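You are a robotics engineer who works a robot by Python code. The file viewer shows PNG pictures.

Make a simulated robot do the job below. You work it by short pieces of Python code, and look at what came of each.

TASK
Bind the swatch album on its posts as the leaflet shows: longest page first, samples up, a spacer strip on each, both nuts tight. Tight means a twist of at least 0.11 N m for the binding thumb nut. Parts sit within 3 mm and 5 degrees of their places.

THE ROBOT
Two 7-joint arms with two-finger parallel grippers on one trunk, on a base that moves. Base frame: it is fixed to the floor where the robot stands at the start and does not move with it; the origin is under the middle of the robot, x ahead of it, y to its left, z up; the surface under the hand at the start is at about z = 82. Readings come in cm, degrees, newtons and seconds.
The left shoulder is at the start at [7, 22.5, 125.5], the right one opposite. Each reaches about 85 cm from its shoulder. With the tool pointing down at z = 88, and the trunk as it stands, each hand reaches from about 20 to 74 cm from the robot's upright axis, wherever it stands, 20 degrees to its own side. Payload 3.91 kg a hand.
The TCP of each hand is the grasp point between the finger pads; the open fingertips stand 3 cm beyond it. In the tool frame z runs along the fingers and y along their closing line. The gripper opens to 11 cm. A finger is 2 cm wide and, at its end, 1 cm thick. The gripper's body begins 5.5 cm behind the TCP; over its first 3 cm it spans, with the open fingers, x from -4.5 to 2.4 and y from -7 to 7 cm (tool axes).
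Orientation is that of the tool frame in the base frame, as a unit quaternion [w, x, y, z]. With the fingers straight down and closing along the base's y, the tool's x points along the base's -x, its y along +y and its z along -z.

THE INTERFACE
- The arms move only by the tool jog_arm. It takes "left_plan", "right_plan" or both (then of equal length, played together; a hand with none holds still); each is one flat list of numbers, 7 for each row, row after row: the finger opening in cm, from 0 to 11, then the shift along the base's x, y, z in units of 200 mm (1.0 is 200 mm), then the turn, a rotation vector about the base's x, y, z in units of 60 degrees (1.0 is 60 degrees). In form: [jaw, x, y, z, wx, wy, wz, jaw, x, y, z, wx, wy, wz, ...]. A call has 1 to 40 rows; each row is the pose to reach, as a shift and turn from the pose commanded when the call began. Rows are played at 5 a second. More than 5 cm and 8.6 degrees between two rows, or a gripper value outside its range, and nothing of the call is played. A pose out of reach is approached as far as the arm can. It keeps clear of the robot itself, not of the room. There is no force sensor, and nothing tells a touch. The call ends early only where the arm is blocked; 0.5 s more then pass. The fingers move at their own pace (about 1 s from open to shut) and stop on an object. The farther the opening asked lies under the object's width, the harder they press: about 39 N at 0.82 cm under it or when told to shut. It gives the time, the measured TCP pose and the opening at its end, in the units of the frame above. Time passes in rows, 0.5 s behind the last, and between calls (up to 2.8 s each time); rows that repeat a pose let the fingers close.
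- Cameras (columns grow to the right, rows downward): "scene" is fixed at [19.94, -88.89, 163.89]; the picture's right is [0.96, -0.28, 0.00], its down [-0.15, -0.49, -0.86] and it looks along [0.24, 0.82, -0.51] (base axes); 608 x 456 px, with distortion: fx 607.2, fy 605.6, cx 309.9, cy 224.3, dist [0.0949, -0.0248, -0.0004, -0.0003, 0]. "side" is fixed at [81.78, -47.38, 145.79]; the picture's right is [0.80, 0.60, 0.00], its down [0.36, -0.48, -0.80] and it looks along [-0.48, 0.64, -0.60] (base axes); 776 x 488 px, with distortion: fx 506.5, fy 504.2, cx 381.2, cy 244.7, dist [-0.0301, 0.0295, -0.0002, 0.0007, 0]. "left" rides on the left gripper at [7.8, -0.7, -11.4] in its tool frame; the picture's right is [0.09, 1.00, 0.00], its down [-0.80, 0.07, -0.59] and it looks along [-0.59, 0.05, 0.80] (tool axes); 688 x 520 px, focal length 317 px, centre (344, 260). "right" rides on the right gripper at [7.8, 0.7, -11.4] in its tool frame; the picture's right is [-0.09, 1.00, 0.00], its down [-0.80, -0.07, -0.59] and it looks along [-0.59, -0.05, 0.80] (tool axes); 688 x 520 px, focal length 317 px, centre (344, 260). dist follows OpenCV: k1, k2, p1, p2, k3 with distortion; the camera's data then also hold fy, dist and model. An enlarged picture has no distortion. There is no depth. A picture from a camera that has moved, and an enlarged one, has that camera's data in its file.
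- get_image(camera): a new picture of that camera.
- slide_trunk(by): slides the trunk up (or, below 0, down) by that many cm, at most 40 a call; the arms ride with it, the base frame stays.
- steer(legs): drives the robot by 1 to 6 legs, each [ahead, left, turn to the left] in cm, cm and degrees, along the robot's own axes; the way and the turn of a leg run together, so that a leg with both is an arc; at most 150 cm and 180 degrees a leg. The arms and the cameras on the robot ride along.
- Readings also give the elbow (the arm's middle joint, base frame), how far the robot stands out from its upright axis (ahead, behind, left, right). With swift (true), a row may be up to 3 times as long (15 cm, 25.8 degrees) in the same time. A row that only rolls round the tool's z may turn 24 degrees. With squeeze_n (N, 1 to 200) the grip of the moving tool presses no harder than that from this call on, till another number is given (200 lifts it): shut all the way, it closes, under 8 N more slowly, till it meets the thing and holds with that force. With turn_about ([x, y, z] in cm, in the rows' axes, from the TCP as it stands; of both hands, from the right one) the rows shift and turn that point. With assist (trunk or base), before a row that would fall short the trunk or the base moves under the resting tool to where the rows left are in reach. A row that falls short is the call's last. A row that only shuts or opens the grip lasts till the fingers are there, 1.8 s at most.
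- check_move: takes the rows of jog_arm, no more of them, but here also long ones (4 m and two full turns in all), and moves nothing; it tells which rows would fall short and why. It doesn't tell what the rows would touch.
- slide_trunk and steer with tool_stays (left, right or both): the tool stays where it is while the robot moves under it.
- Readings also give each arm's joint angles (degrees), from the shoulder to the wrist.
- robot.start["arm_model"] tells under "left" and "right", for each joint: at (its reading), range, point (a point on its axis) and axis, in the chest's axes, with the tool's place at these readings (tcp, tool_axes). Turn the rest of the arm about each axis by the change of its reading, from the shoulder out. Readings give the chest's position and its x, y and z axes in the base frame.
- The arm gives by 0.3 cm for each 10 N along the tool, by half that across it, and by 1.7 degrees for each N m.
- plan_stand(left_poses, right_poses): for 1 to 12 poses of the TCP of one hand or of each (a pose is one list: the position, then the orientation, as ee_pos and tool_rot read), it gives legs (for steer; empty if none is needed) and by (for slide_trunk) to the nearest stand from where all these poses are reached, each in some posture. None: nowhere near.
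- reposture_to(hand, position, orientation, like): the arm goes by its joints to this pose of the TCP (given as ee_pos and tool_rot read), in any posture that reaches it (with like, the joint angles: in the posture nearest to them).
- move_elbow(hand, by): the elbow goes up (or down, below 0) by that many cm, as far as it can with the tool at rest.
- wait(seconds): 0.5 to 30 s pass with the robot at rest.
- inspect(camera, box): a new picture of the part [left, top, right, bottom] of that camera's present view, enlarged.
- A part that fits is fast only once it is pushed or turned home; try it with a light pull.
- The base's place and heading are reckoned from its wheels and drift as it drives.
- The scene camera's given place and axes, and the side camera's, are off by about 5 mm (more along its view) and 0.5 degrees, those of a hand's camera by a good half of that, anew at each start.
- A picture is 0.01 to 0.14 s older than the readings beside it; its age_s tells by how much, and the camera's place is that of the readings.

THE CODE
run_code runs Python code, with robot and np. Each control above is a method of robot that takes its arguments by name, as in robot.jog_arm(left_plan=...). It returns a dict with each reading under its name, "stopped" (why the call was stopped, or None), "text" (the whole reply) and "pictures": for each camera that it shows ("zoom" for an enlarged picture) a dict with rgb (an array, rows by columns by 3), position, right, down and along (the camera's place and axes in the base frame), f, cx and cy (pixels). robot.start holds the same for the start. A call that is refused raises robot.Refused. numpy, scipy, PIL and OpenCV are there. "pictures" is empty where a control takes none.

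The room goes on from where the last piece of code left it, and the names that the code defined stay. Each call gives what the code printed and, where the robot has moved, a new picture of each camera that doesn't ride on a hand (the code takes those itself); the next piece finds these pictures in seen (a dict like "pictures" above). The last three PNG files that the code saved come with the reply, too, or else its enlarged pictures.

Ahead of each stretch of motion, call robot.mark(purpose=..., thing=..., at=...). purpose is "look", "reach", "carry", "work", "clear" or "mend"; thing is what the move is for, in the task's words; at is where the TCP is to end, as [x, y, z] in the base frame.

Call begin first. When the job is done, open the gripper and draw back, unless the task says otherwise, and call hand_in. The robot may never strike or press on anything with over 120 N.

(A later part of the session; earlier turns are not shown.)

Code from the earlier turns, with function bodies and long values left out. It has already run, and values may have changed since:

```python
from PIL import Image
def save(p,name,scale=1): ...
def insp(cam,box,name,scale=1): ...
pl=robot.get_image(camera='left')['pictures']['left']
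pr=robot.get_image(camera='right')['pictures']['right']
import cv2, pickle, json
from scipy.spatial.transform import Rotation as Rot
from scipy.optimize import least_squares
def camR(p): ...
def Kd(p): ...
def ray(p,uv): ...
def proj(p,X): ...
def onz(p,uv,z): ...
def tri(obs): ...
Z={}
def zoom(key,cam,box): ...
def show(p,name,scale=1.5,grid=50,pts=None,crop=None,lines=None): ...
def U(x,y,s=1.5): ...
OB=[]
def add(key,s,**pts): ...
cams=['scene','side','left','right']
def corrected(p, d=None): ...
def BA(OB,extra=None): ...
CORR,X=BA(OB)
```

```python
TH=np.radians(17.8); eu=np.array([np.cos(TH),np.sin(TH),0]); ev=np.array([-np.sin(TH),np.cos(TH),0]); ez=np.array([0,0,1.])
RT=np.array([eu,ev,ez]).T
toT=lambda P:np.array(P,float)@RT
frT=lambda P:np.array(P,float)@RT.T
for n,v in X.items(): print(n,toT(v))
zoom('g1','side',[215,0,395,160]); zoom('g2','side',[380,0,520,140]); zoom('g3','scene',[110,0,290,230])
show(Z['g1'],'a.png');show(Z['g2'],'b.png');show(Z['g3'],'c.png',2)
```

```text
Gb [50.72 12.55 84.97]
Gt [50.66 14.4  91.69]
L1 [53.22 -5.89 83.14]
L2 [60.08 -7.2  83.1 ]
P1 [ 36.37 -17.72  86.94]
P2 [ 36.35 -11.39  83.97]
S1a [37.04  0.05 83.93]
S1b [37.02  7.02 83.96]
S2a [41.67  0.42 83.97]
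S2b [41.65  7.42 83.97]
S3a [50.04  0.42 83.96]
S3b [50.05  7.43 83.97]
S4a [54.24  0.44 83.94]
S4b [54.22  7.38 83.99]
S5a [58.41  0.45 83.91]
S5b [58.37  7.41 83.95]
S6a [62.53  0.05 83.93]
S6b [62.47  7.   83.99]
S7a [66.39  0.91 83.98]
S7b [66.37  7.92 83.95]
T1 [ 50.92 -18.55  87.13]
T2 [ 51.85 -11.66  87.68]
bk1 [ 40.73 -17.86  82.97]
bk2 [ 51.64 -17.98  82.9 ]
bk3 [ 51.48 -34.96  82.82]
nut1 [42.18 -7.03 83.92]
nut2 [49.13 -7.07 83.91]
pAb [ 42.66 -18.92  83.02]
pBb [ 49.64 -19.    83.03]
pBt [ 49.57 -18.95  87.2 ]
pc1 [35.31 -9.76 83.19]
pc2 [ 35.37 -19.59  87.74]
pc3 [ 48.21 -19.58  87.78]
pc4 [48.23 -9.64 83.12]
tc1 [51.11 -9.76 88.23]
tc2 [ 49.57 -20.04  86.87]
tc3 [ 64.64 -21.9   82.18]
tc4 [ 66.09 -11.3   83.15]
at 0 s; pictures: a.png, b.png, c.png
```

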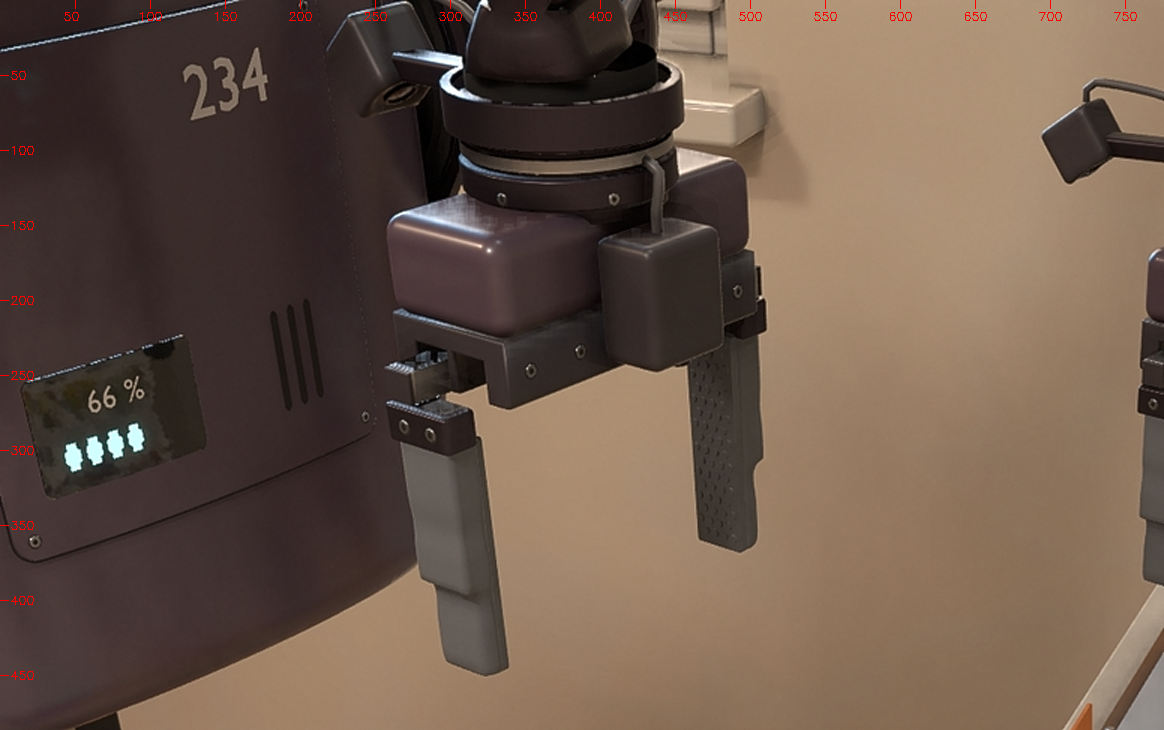

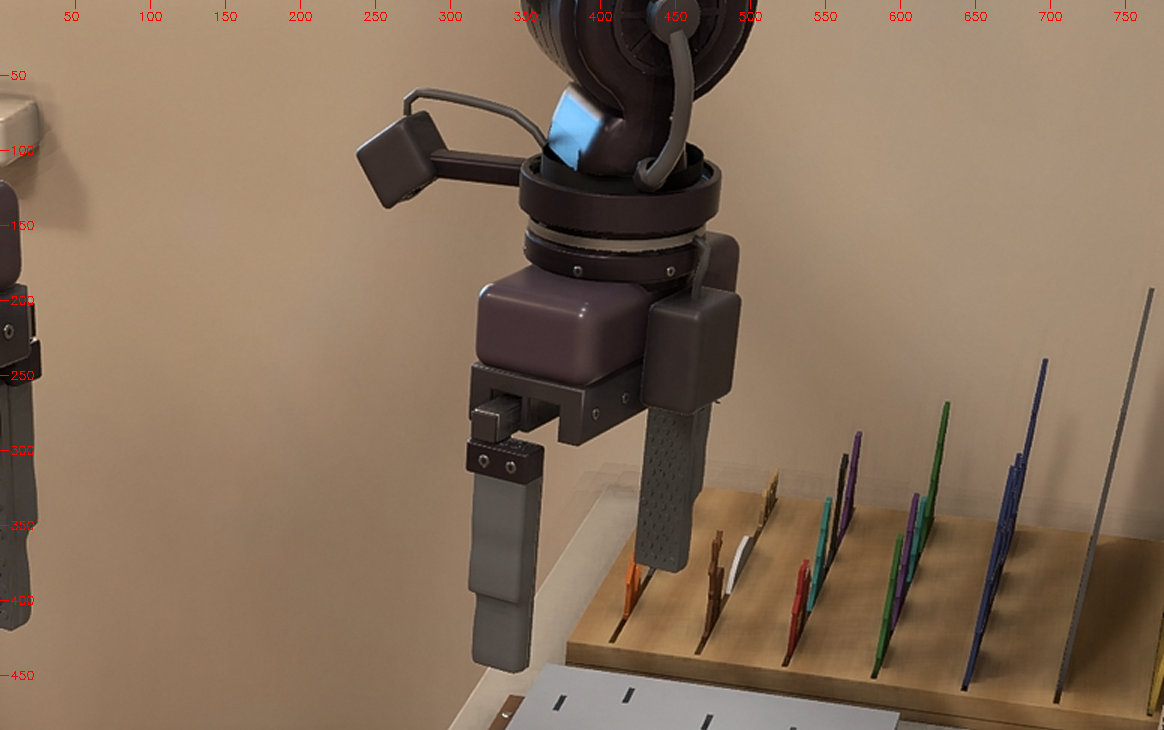

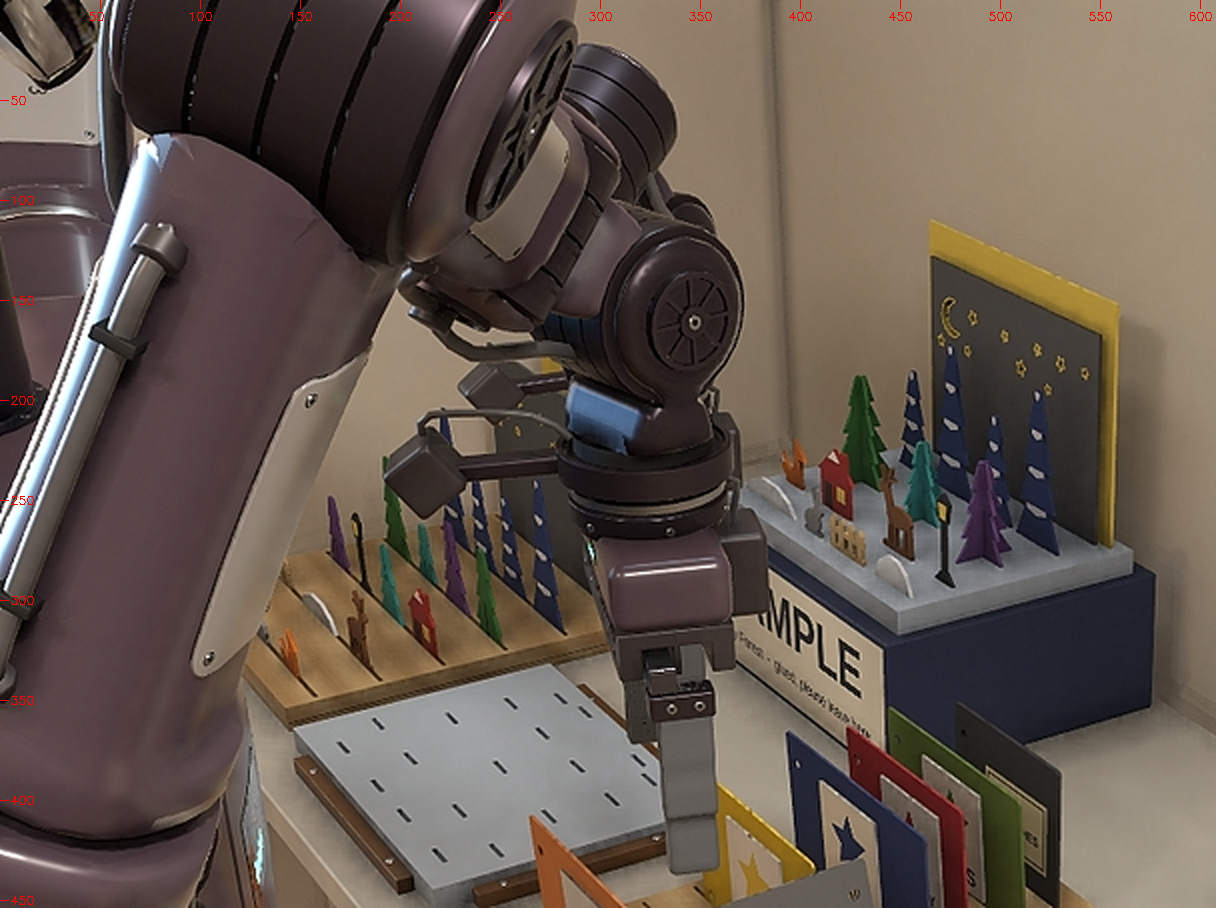

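```python
def qR(q): return Rot.from_quat([q[1],q[2],q[3],q[0]]).as_matrix()
def Rq(R):
    x,y,z,w=Rot.from_matrix(R).as_quat(); return [float(w),float(x),float(y),float(z)]
ST=dict(robot.start)
def pose(h,st=None):
    st=st or ST; return np.array(st[h+'_ee_pos'],float),qR(st[h+'_tool_rot'])
def boxedges(lo,hi):
    c=np.array([[x,y,z] for x in (lo[0],hi[0]) for y in (lo[1],hi[1]) for z in (lo[2],hi[2])],float)
    return [c[[i,j]] for i in range(8) for j in range(i+1,8) if bin(i^j).count('1')==1]
def gboxes(w):
    B=[((-2.3,-6.1,-11),(2.3,6.1,-5.5)),((-4.5,-2,-11),(-2.3,2,-6.5)),((-3.6,-3.6,-16),(3.6,3.6,-11)),((7,-2.1,-14.6),(10.5,2.1,-11))]
    for s in (-1,1):
        a,b=sorted([s*w/2,s*(w/2+1.0)]); B.append(((-1,a,0),(1,b,3)))
        a,b=sorted([s*w/2,s*(w/2+1.5)]); B.append(((-1,a,-5.5),(1,b,0)))
    return B
def C(k): return corrected(Z[k])
for k,h,nm in (('g1','right','a.png'),('g2','left','b.png')):
    p,R=pose(h); L=[proj(C(k),e@R.T+p) for lo,hi in gboxes(11) for e in boxedges(lo,hi)]
    show(Z[k],nm,lines=L)
zoom('w','side',[150,100,776,488]); zoom('w2','scene',[300,110,608,456]); show(Z['w2'],'c.png',2)
```

```text
at 0 s; pictures: a.png, b.png, c.png
```

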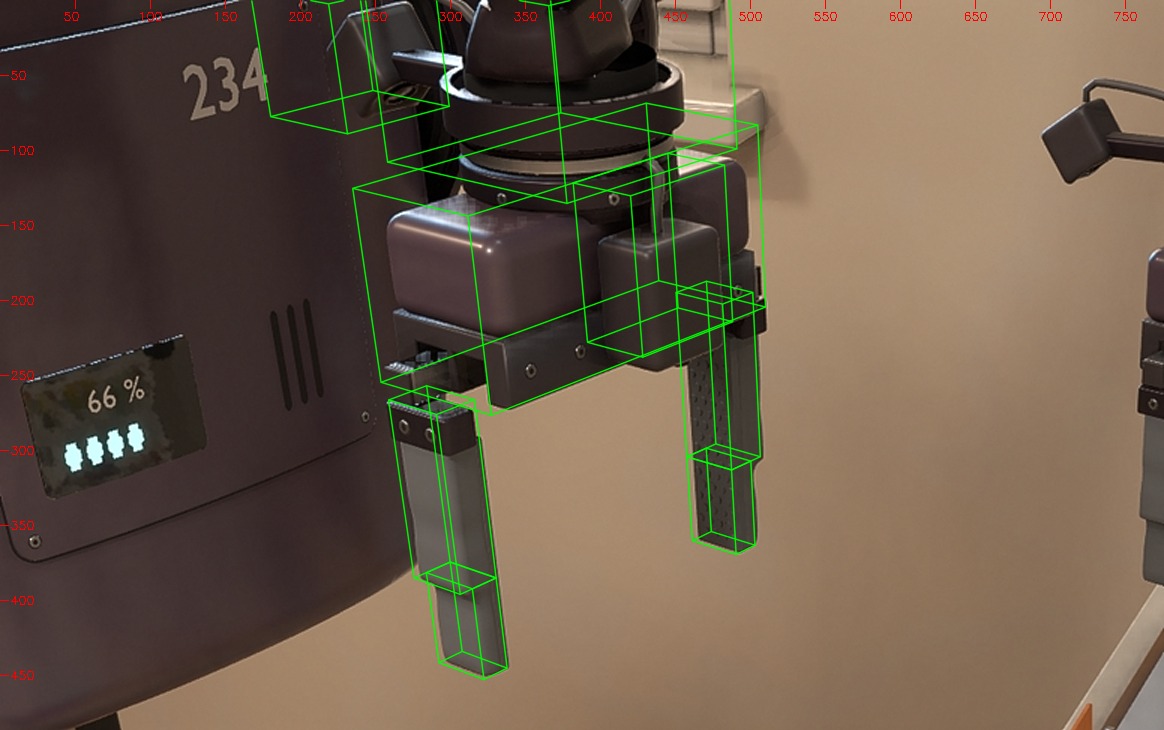

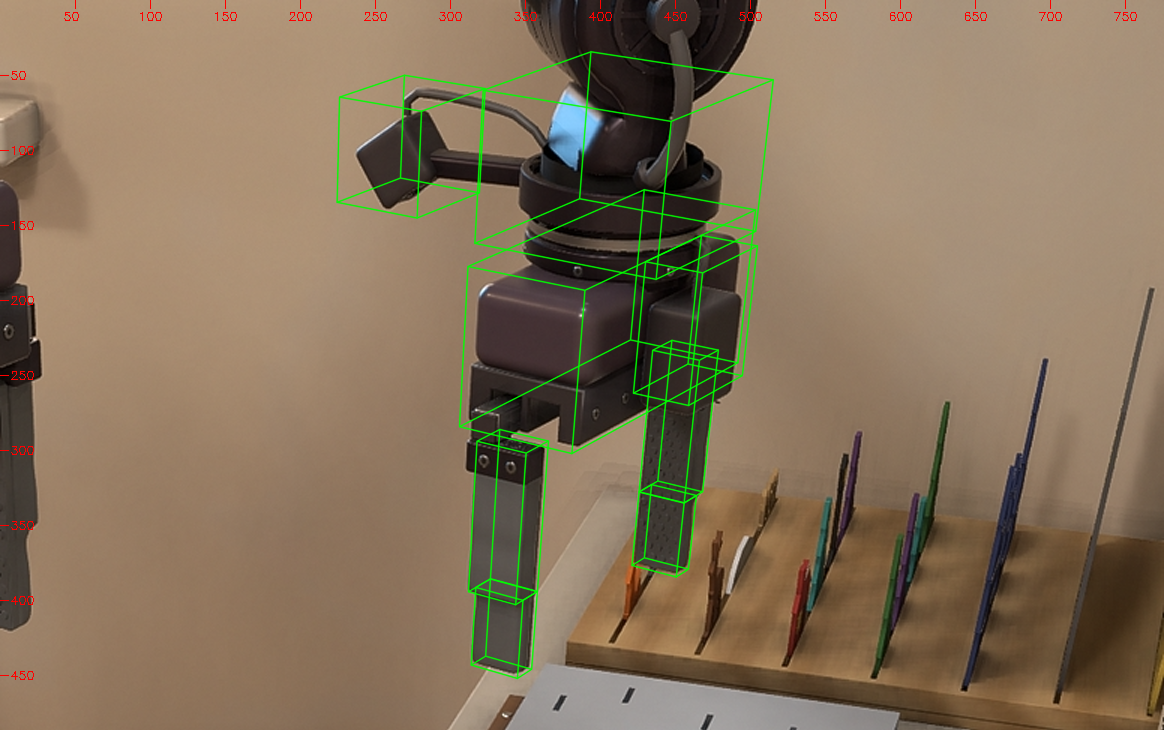

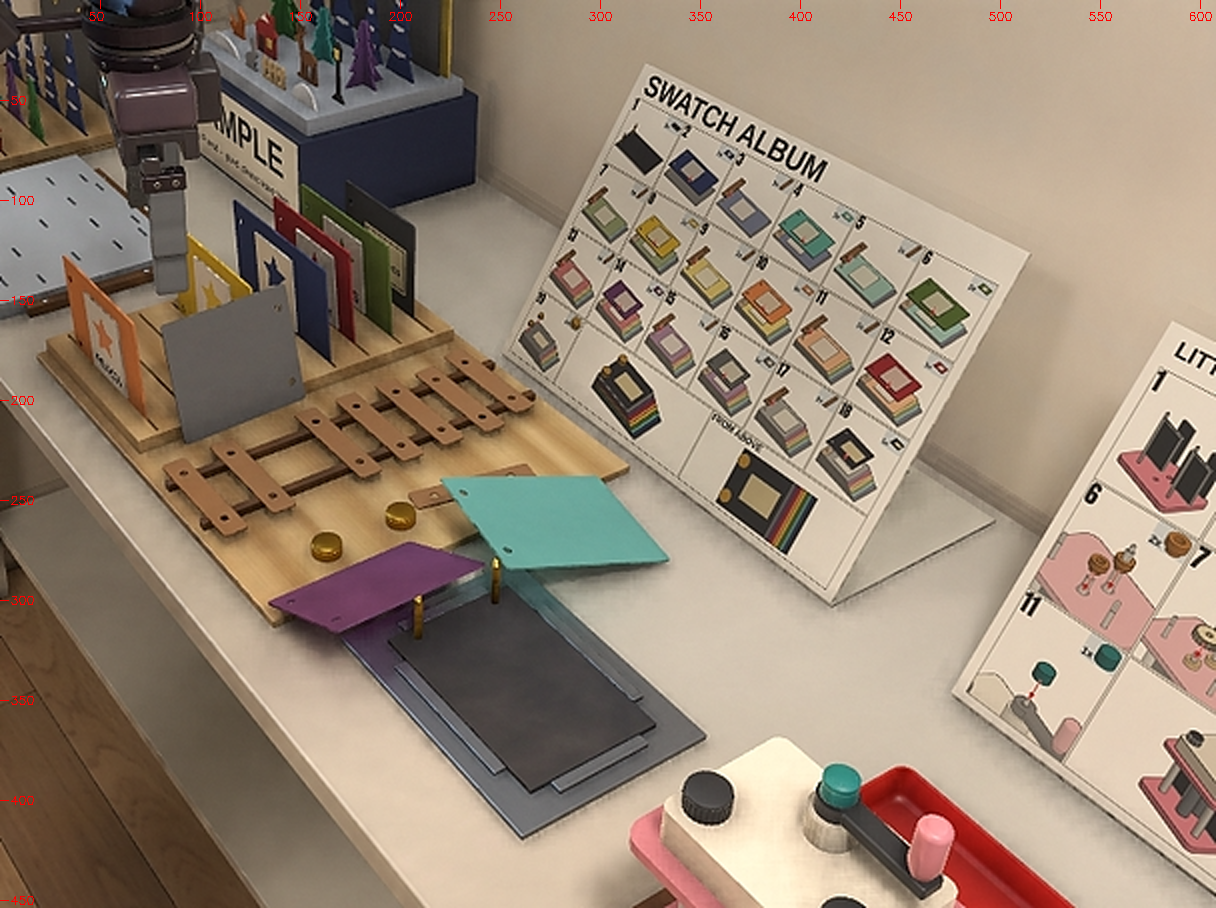

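```python
def T2(obs): 
    P,e=tri([(corrected(Z[k]),U(x,y,s)) for k,x,y,s in obs]); return toT(P),np.round(e,2)
def Zz(k,x,y,z,s=1.5): return toT(onz(C(k),U(x,y,s),z))
for k,p in (('SC',robot.start['pictures']['scene']),('SD',robot.start['pictures']['side'])):
    p=dict(p); p['cam']={'SC':'scene','SD':'side'}[k]; Z[k]=p
pl['cam']='left';pr['cam']='right';Z['L']=pl;Z['R']=pr
print('leaflet bl',Zz('w2',503,355,82,2),'br',Zz('w2',832,605,82,2))
print('leaflet tl',T2([('w2',646,64,2),('SD',698,175,1)]),'tr',T2([('w2',1029,252,2),('SD',765,393,1)]))
print('leaflet2 bl',Zz('w2',953,692,82,2))
print('table edge',Zz('w2',420,905,82,2),Zz('w2',10,385,82,2),Zz('d2',2,405,82),Zz('d2',265,2,82))
print('toy knob',T2([('w2',708,789,2),('SD',234,472,1)]),T2([('w2',708,789,2),('R',72,497,1.5)]))
print('toy teal',T2([('w2',840,778,2),('R',122,535,1.5)]))
print('tray',Zz('w2',276,622,82.8,2),Zz('w2',629,465,82.8,2),Zz('w2',38,355,82.8,2))
pg={'orange':((76,190),(399,19),(200,303),(318,146)),'blue':((369,94),(747,60),(527,215),(694,226)),'red':((437,89),(815,85),(570,187),(779,243)),'green':((483,67),(891,88),(634,172),(857,258)),'black':((560,61),(974,118),(680,139),(943,268))}
for n,(a,b,c,d) in pg.items(): print(n,T2([('s1',*a,1.5),('d1',*b,1.5)]),T2([('s1',*c,1.5),('d1',*d,1.5)]))
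print('yellow',T2([('s1',399,246,1.5),('d1',546,184,1.5),('l0',692,469,1.5)]))
print('grey',T2([('s1',244,312,1.5),('d1',355,172,1.5)]),T2([('s1',456,238,1.5),('d1',617,209,1.5)]),T2([('s1',286,514,1.5),('d1',335,387,1.5)]),T2([('s1',492,433,1.5),('d1',586,429,1.5)]))
print('rack',T2([('s1',746,317,1.5),('d1',957,472,1.5)]),T2([('s1',204,510,1.5),('d1',267,342,1.5)]))
print('slot ends',T2([('s1',237,489,1.5),('d1',312,339,1.5)]),T2([('s1',543,380,1.5),('d1',675,409,1.5)]),T2([('s1',710,321,1.5),('d1',909,455,1.5)]))
zoom('t1','right',[0,200,200,400]); zoom('l1','left',[200,0,440,180]); zoom('l2','left',[240,130,460,320])
show(Z['t1'],'a.png');show(Z['l1'],'b.png');show(Z['l2'],'c.png')
```

```text
leaflet bl [71.92  9.36 82.  ] br [ 71.52 -32.54  82.  ]
leaflet tl (array([ 86.38,   8.78, 108.4 ]), array([0.03, 0.03])) tr (array([ 86.01, -32.9 , 108.38]), array([0.07, 0.07]))
leaflet2 bl [ 71.8  -43.77  82.  ]
table edge [ 29.91 -37.61  82.  ] [31.13 30.21 82.  ] [ 30.14 -35.83  82.  ] [ 30.31 -17.61  82.  ]
toy knob (array([ 40.28, -49.72,  96.9 ]), array([0.04, 0.04])) (array([ 37.62, -51.97, 100.45]), array([0.08, 0.08]))
toy teal (array([ 44.37, -54.7 ,  99.33]), array([0.37, 0.37]))
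tray [ 34.94 -11.54  82.8 ] [ 69.62 -11.25  82.8 ] [34.86 32.34 82.8 ]
orange (array([37.35, 29.36, 94.02]), array([0.01, 0.01])) (array([37.45, 14.91, 94.43]), array([0.07, 0.07]))
blue (array([55.24, 30.34, 94.17]), array([0., 0.])) (array([55.33, 13.87, 94.21]), array([0.06, 0.06]))
red (array([58.79, 28.99, 94.06]), array([0., 0.])) (array([59.05, 15.45, 93.55]), array([0.44, 0.44]))
green (array([62.38, 30.  , 94.01]), array([0.01, 0.01])) (array([62.5 , 14.63, 93.88]), array([0.35, 0.35]))
black (array([66.47, 28.33, 93.96]), array([0.02, 0.02])) (array([66.18, 15.55, 93.97]), array([0.7, 0.7]))
yellow (array([48.37, 15.08, 94.16]), array([0.13, 0.11, 0.05]))
grey (array([39.43, 14.34, 93.62]), array([0.01, 0.01])) (array([51.69, 14.91, 93.63]), array([0.05, 0.05])) (array([39.56, 11.57, 83.13]), array([0.03, 0.03])) (array([51.84, 12.09, 83.15]), array([0.01, 0.01]))
rack (array([68.63, 12.85, 84.2 ]), array([0.08, 0.08])) (array([35.7 , 12.68, 84.22]), array([0.05, 0.05]))
slot ends (array([37.81, 13.31, 84.37]), array([0.02, 0.02])) (array([55.72, 13.25, 84.44]), array([0.02, 0.02])) (array([66.45, 13.17, 84.47]), array([0.02, 0.02]))
at 0 s; pictures: a.png, b.png, c.png
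```

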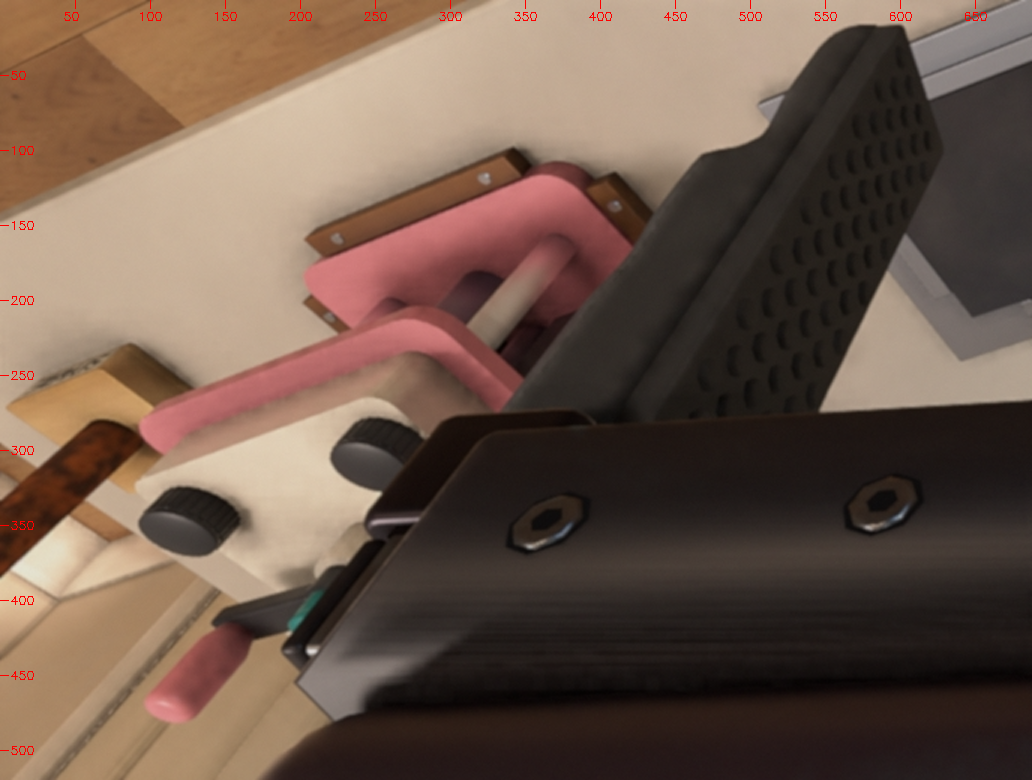

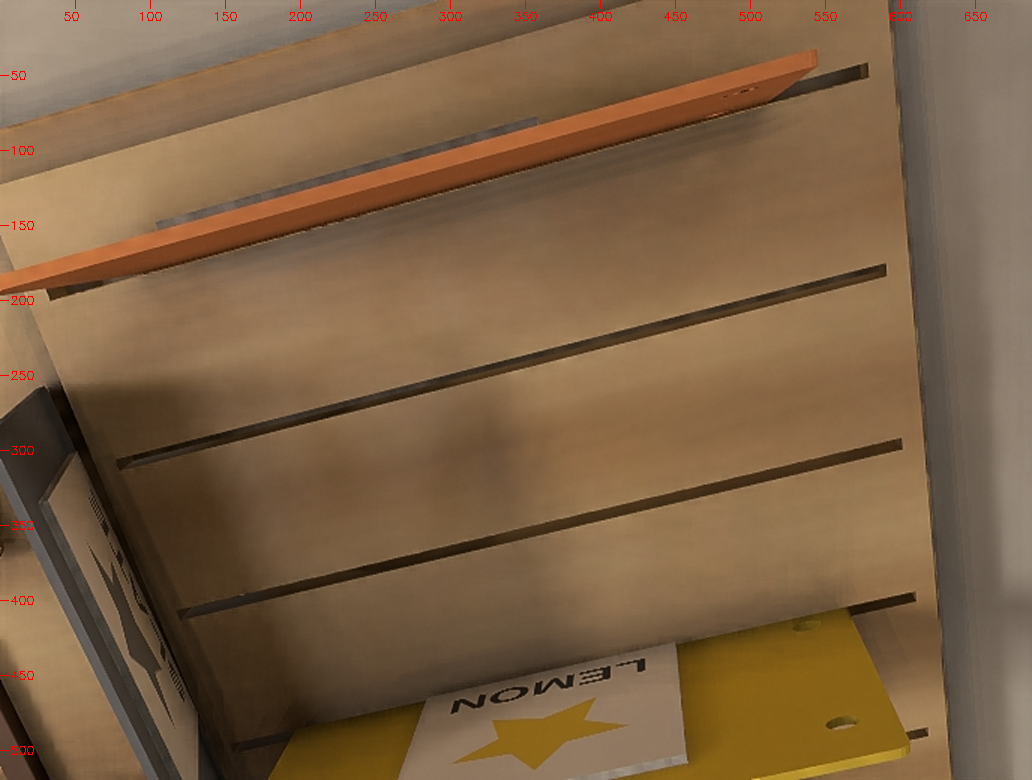

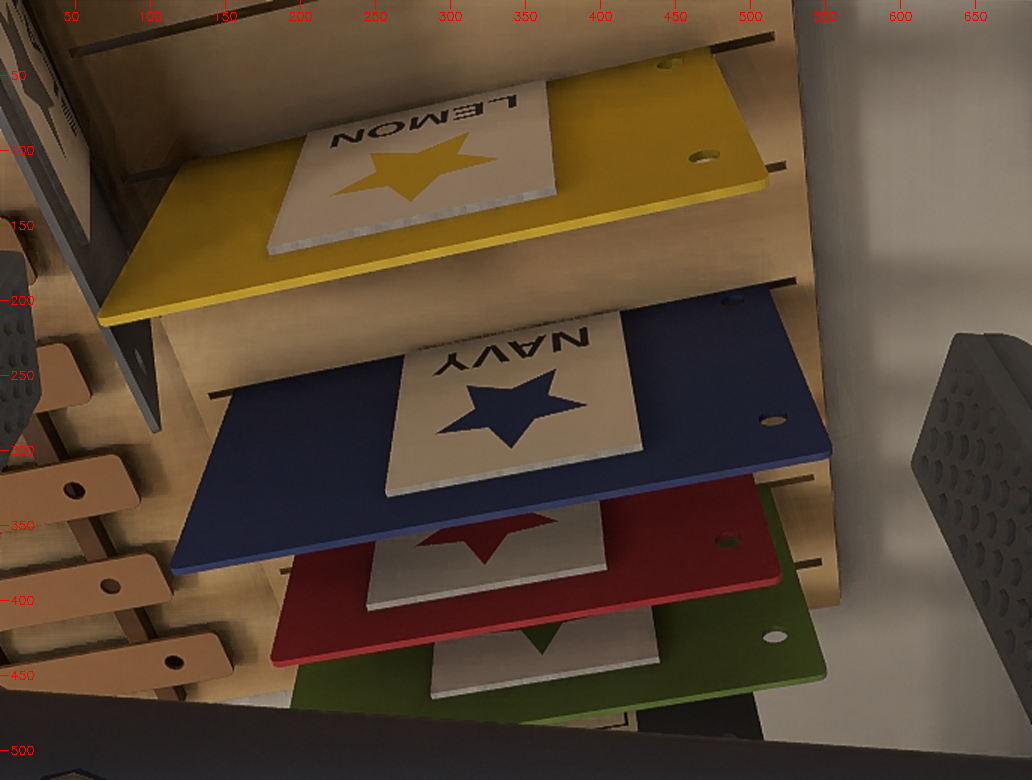

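```python
AM=robot.start['arm_model']
def chest(st=None):
    st=st or ST; return np.array(st['chest position'],float),np.array(st['chest axes'],float).T
def rodr(a,t):
    K=np.array([[0,-a[2],a[1]],[a[2],0,-a[0]],[-a[1],a[0],0]]); return np.eye(3)+np.sin(t)*K+(1-np.cos(t))*K@K
AMn={h:dict(at=np.array(AM[h]['at']),pt=np.array(AM[h]['point']),ax=np.array([np.array(a)/np.linalg.norm(a) for a in AM[h]['axis']]),tcp=np.array(AM[h]['tcp']),R=Rot.from_matrix(np.array(AM[h]['tool_axes']).T).as_matrix(),rng=np.array(AM[h]['range'])) for h in ('left','right')}
def FK(h,q,st=None):
    m=AMn[h]; t,R=chest(st); pts=[];axs=[]
    for i in range(7):
        pts.append(R@m['pt'][i]+t); axs.append(R@m['ax'][i])
        Ri=rodr(m['ax'][i],np.radians(q[i]-m['at'][i])); t=t+R@(m['pt'][i]-Ri@m['pt'][i]); R=R@Ri
    return R@m['tcp']+t,R@m['R'],np.array(pts),np.array(axs)
def IK(h,p,R,q0,st=None,it=60,center=0.0):
    q=np.array(q0,float); rng=AMn[h]['rng']; mid=rng.mean(1); half=(rng[:,1]-rng[:,0])/2
    for k in range(it):
        pp,RR,pts,axs=FK(h,q,st)
        e=np.r_[(p-pp)/20,Rot.from_matrix(R@RR.T).as_rotvec()]
        if np.linalg.norm(e)<2e-4 and (center==0 or k>3): break
        J=np.vstack([np.cross(axs,pp-pts).T/20,axs.T])
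        s=(q-mid)/half; W=1/(1+ (np.abs(s)>0.85)*200*(np.abs(s)-0.85))
        JW=J*W; Jp=JW.T@np.linalg.inv(JW@J.T+1e-4*np.eye(6))
        dq=Jp@e
        if center and k<4: dq+=(np.eye(7)-np.linalg.pinv(J)@J)@(-center*s**5)
        n=np.abs(dq).max()
        if n>.3: dq*=.3/n
        q=np.clip(q+np.degrees(dq),rng[:,0]+1,rng[:,1]-1)
    return q,np.linalg.norm(e)
def margin(h,q):
    rng=AMn[h]['rng']; return np.minimum(q-rng[:,0],rng[:,1]-q)
for h in ('left','right'):
    p,R,pts,_=FK(h,ST[h+'_joint angles']); print(p,pose(h)[0],pts[3],ST[h+'_elbow'])
r=robot.check_move(left_plan=[5,0.5,0,0,0,0,-1.2]); print(r)
zoom('p1','side',[345,325,425,375]); zoom('p2','scene',[300,312,360,357]); zoom('p3','side',[370,285,440,329])
show(Z['p1'],'a.png');show(Z['p2'],'b.png');show(Z['p3'],'c.png')
```

```text
[ 34.83  37.02 108.7 ] [ 35.3   37.24 108.55] [  8.18  45.37 145.03] [8.4, 45.36, 144.89]
[ 30.3    2.48 116.99] [ 30.64   2.62 116.92] [ 20.63 -26.08 152.1 ] [20.45, -26.24, 152.13]
{'stopped': None, 'text': 'every row is in reach', 'every row is in reach': '', 'pictures': {}}
at 0 s; pictures: scene, side, a.png, b.png, c.png
```

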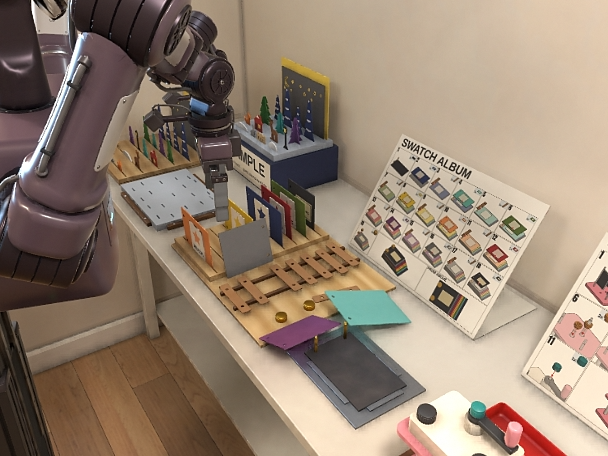

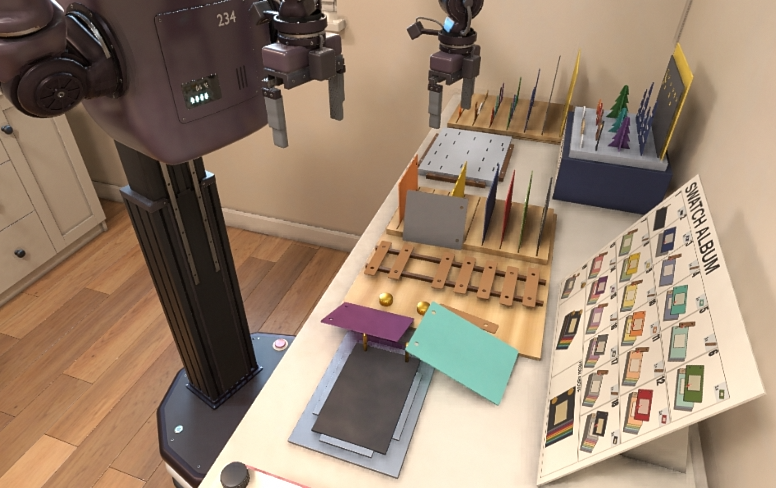

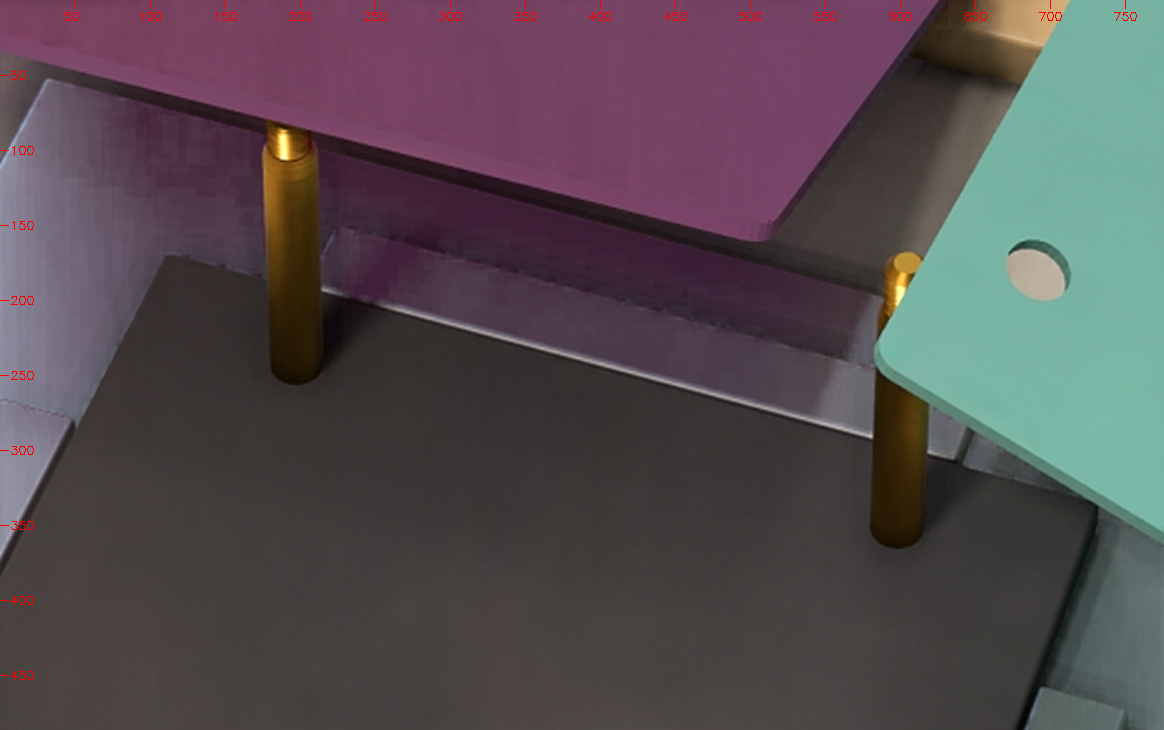

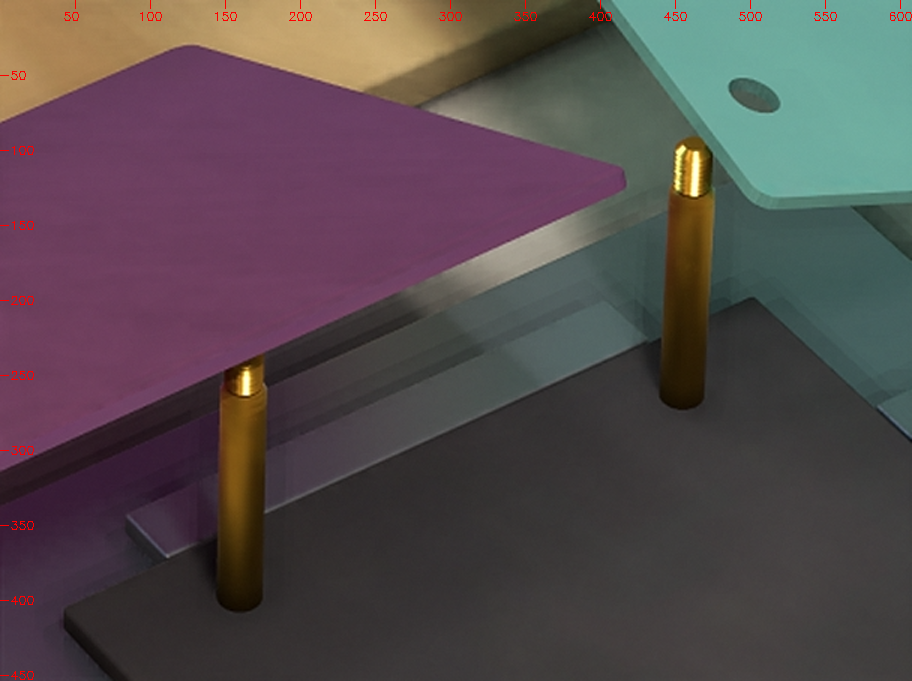

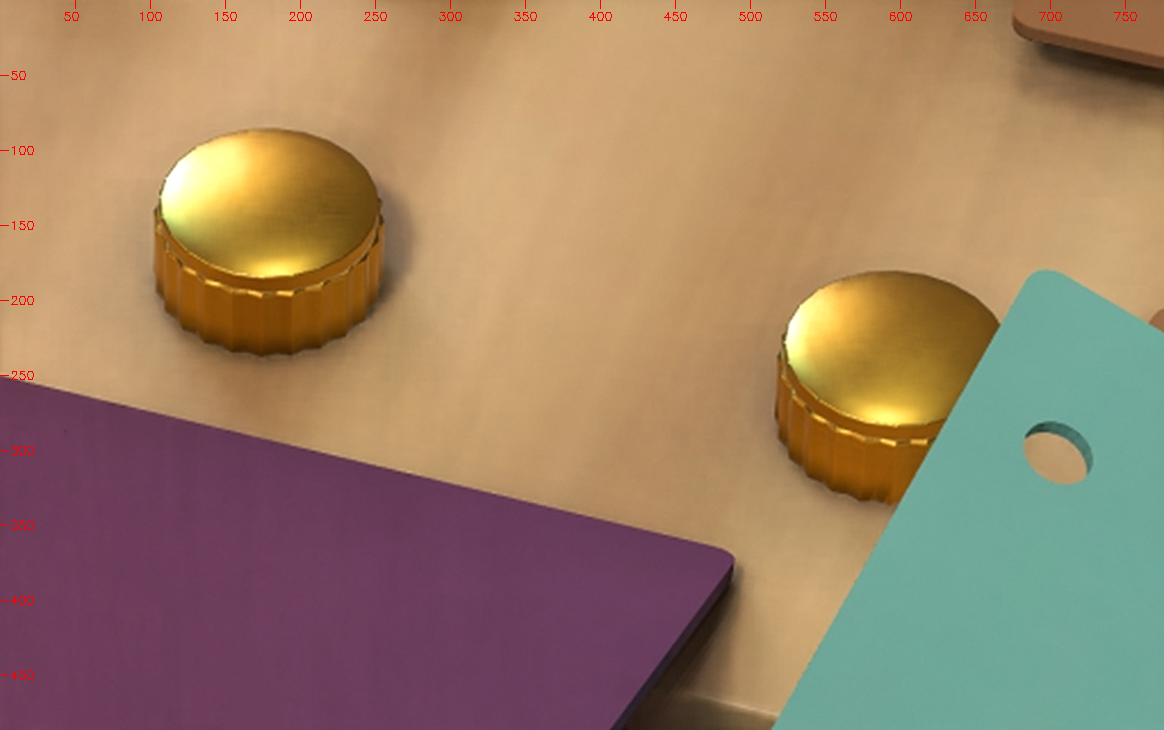

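```python
from scipy.ndimage import map_coordinates, gaussian_filter
# everything below is in the table frame (u,v,z); projT projects table-frame points
def projT(p,P): return proj(p,frT(P))
def camT(p): return toT(p['position'])
def outline(l0,l1,hw,rc=0.3,holes=((0,-3.5),(0,3.5)),rh=0.35,step=0.35,nh=20):
    P=[];Nn=[];kind=[]
    for a,b,n in (((l0+rc,-hw),(l1-rc,-hw),(0,-1)),((l0+rc,hw),(l1-rc,hw),(0,1)),((l0,-hw+rc),(l0,hw-rc),(-1,0)),((l1,-hw+rc),(l1,hw-rc),(1,0))):
        a=np.array(a);b=np.array(b);m=max(3,int(np.linalg.norm(b-a)/step))
        for t in np.linspace(.03,.97,m): P.append(a+(b-a)*t);Nn.append(n);kind.append(0)
    for c in holes:
        for t in np.linspace(0,2*np.pi,nh,endpoint=False):
            d=np.array([np.cos(t),np.sin(t)]);P.append(np.array(c)+rh*d);Nn.append(-d);kind.append(1)
    return np.array(P,float),np.array(Nn,float),np.array(kind)
LEN=dict(blue=16.5,teal=15.9,green=15.3,yellow=14.7,orange=14.1,red=13.5,purple=12.9,grey=12.3,black=11.7)
E0=1.1; TK=0.2
def pmodel(name): return outline(-E0,LEN[name]-E0,5.5) if name in LEN else outline(-1.0,1.0,5.0,rc=.3,step=.25)
def silpts(model,o,R,p,tk=TK):
    P2,N2,kind=model; P=np.c_[P2,np.zeros(len(P2))]@R.T+o; Nw=np.c_[N2,np.zeros(len(P2))]@R.T
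    c=camT(p)-P; s=np.sign(c@R[:,2]); side=(c*Nw).sum(1)>0
    zz=np.where(side,-s,s)*tk/2
    return np.c_[P2,zz],np.c_[-N2[:,1],N2[:,0],np.zeros(len(P2))]
def edges(p,uv,nrm,rng,sig=1.0):
    if '_g' not in p: p['_g']=gaussian_filter(np.sqrt(np.asarray(p['rgb'],float)/255.),(sig,sig,0))
    im=p['_g']; H,W=im.shape[:2]; t=np.arange(-rng-1,rng+1.01,.5)
    S=uv[:,None,:]+t[None,:,None]*nrm[:,None,:]
    ok=(S[...,0].min(1)>1)&(S[...,0].max(1)<W-2)&(S[...,1].min(1)>1)&(S[...,1].max(1)<H-2)
    V=np.stack([map_coordinates(im[...,c],[S[...,1],S[...,0]],order=1,mode='nearest') for c in range(3)],-1)
    D=V[:,2:]-V[:,:-2]; Dm=D.mean(-1,keepdims=True); G=np.sqrt((Dm[...,0]**2)*1.0+((D-Dm)**2).sum(-1)*3); tt=t[1:-1]
    i=np.argmax(G*(1-.4*(tt/(rng+1))**2),1); ok&=(i>0)&(i<len(tt)-1); i=np.clip(i,1,len(tt)-2); a=np.arange(len(i))
    g0,g1,g2=G[a,i-1],G[a,i],G[a,i+1]; d=tt[i]+.5*np.clip(.5*(g0-g2)/(g0-2*g1+g2-1e-9),-1,1)
    return d,g1,ok&(g1>0.008)
def fitobj(model,o,R,ps,rngs=(0.35,0.2,0.1,0.06),tk=TK,prior=(0.5,3.),mask=None,verbose=True,hw=2.):
    o0=np.array(o,float);R0=np.array(R,float);x=np.zeros(6)
    PO=lambda x:(o0+x[:3],Rot.from_rotvec(np.radians(x[3:])).as_matrix()@R0)
    for rc in rngs:
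        o,R=PO(x);data=[]
        for p in ps:
            Pm,Tm=silpts(model,o,R,p,tk); Pw=Pm@R.T+o; uv=projT(p,Pw); tg=projT(p,Pw+.02*Tm@R.T)-uv; tg/=np.linalg.norm(tg,axis=1)[:,None]+1e-9
            nr=np.c_[-tg[:,1],tg[:,0]]; sc=p['f']/np.linalg.norm(camT(p)-o)
            d,g,ok=edges(p,uv,nr,max(2.,rc*sc))
            if mask is not None: ok&=mask(Pm,Pw,p)
            if ok.sum(): data.append((p,Pm[ok],(uv+d[:,None]*nr)[ok],nr[ok],sc,np.where(model[2][ok]==1,hw,1.)))
        def f(x,raw=False):
            o,R=PO(x); r=[((projT(p,Pm@R.T+o)-q)*nr).sum(1)/sc/(rc*.2)*(1 if raw else w) for p,Pm,q,nr,sc,w in data]
            if raw: return r
            return np.concatenate(r+[x[:3]/prior[0],x[3:]/prior[1]])
        x=least_squares(f,x,loss='cauchy').x
    if verbose: print('  fit d',x.round(3),'inl',[(int((np.abs(r*rc*.2)<.025).sum()),len(r)) for r in f(x,True)])
    return PO(x)
def draw(p,name,objs,scale=1.5,crop=None,extra=None):
    pts=[]
    for model,o,R in objs:
        Pm,_=silpts(model,o,R,p); pts.append(projT(p,Pm@R.T+o))
    im=cv2.resize(np.ascontiguousarray(np.asarray(p['rgb']).astype(np.uint8)),None,fx=scale,fy=scale,interpolation=cv2.INTER_CUBIC)
    for q in (np.vstack(pts) if pts else []):
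        q=(q+.5)*scale-.5
        if np.abs(q).max()<5000: cv2.circle(im,(int(q[0]*16),int(q[1]*16)),16,(255,255,0),-1,cv2.LINE_AA,4)
    if extra is not None:
        for q in projT(p,extra):
            q=(q+.5)*scale-.5
            if np.abs(q).max()<5000: cv2.circle(im,(int(q[0]*16),int(q[1]*16)),20,(255,0,0),-1,cv2.LINE_AA,4)
    if name: Image.fromarray(im).save(name)
    return im
def frame3(h1,h2,far):
    o=(h1+h2)/2; T=(h2-h1)/np.linalg.norm(h2-h1); L=far-o; L-=T*(L@T); L/=np.linalg.norm(L); return o,np.array([L,T,np.cross(L,T)]).T
XT={n:toT(v) for n,v in X.items()}
PG={}
o,R=frame3(XT['T2'],XT['T1'],(XT['tc3']+XT['tc4'])/2); PG['teal']=fitobj(pmodel('teal'),o+.1*R[:,2],R,[C('s0'),C('d0'),C('r0'),C('l0')])
o,R=frame3(XT['P2'],XT['P1'],(XT['pc3']+XT['pc4'])/2); PG['purple']=fitobj(pmodel('purple'),o+.1*R[:,2],R,[C('s0'),C('d0'),C('r0')])
o,R=frame3(XT['Gb'],XT['Gt'],np.array([39.5,13,88.4])); PG['grey']=fitobj(pmodel('grey'),o+.1*R[:,2],R,[C('s1'),C('d1'),C('r1'),C('l0')])
np.set_printoptions(precision=3)
for n in PG: print(n,PG[n][0],PG[n][1].T)
draw(C('d0'),'a.png',[(pmodel(n),*PG[n]) for n in ('teal','purple')]); draw(C('d1'),'b.png',[(pmodel('grey'),*PG['grey'])]); draw(C('p1'),'c.png',[(pmodel(n),*PG[n]) for n in ('teal','purple')])
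print('postB tip',T2([('p1',908,263,1.5),('p2',693,142,1.5)]),'shoulder',T2([('p1',290,148,1.5),('p2',244,391,1.5)]),'A base',T2([('p1',297,367,1.5),('p2',239,599,1.5)]),'B base',T2([('p1',896,528,1.5),('p2',682,398,1.5)]))
sc=Z['p1']['f']/np.linalg.norm(camT(C('p1'))-XT['pBb'])*1.5; print('post dia',52/sc,'hole',66/sc, 'nut',229/(Z['p3']['f']/np.linalg.norm(camT(C('p3'))-XT['nut1'])*1.5))
```

```text
  fit d [ 0.02  0.01 -0.02 -0.34 -0.21 -0.05] inl [(132, 181), (129, 184), (77, 145), (39, 119)]
  fit d [ 0.04 -0.01  0.02 -0.2  -0.18  0.01] inl [(135, 162), (119, 165), (100, 168)]
  fit d [-0.02  0.    0.01  0.33 -0.3  -0.03] inl [(89, 163), (103, 164), (85, 153), (79, 143)]
teal [ 51.372 -15.09   87.287] [[ 0.943 -0.104 -0.315]
 [-0.134 -0.988 -0.074]
 [-0.304  0.112 -0.946]]
purple [ 36.393 -14.613  85.386] [[ 1.     0.001 -0.   ]
 [ 0.001 -0.904  0.428]
 [ 0.    -0.428 -0.904]]
grey [50.666 13.571 88.31 ] [[-0.999 -0.043 -0.002]
 [-0.013  0.26   0.965]
 [-0.041  0.965 -0.261]]
postB tip (array([ 49.622, -19.002,  87.212]), array([0., 0.])) shoulder (array([ 42.65 , -18.958,  86.444]), array([0.03, 0.03])) A base (array([ 42.653, -18.941,  82.94 ]), array([0.01, 0.01])) B base (array([ 49.614, -19.016,  82.958]), array([0.03, 0.03]))
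post dia 0.580111859156971 hole 0.736295821237694 nut 2.4801141664438107
at 0 s; pictures: a.png, b.png, c.png
```

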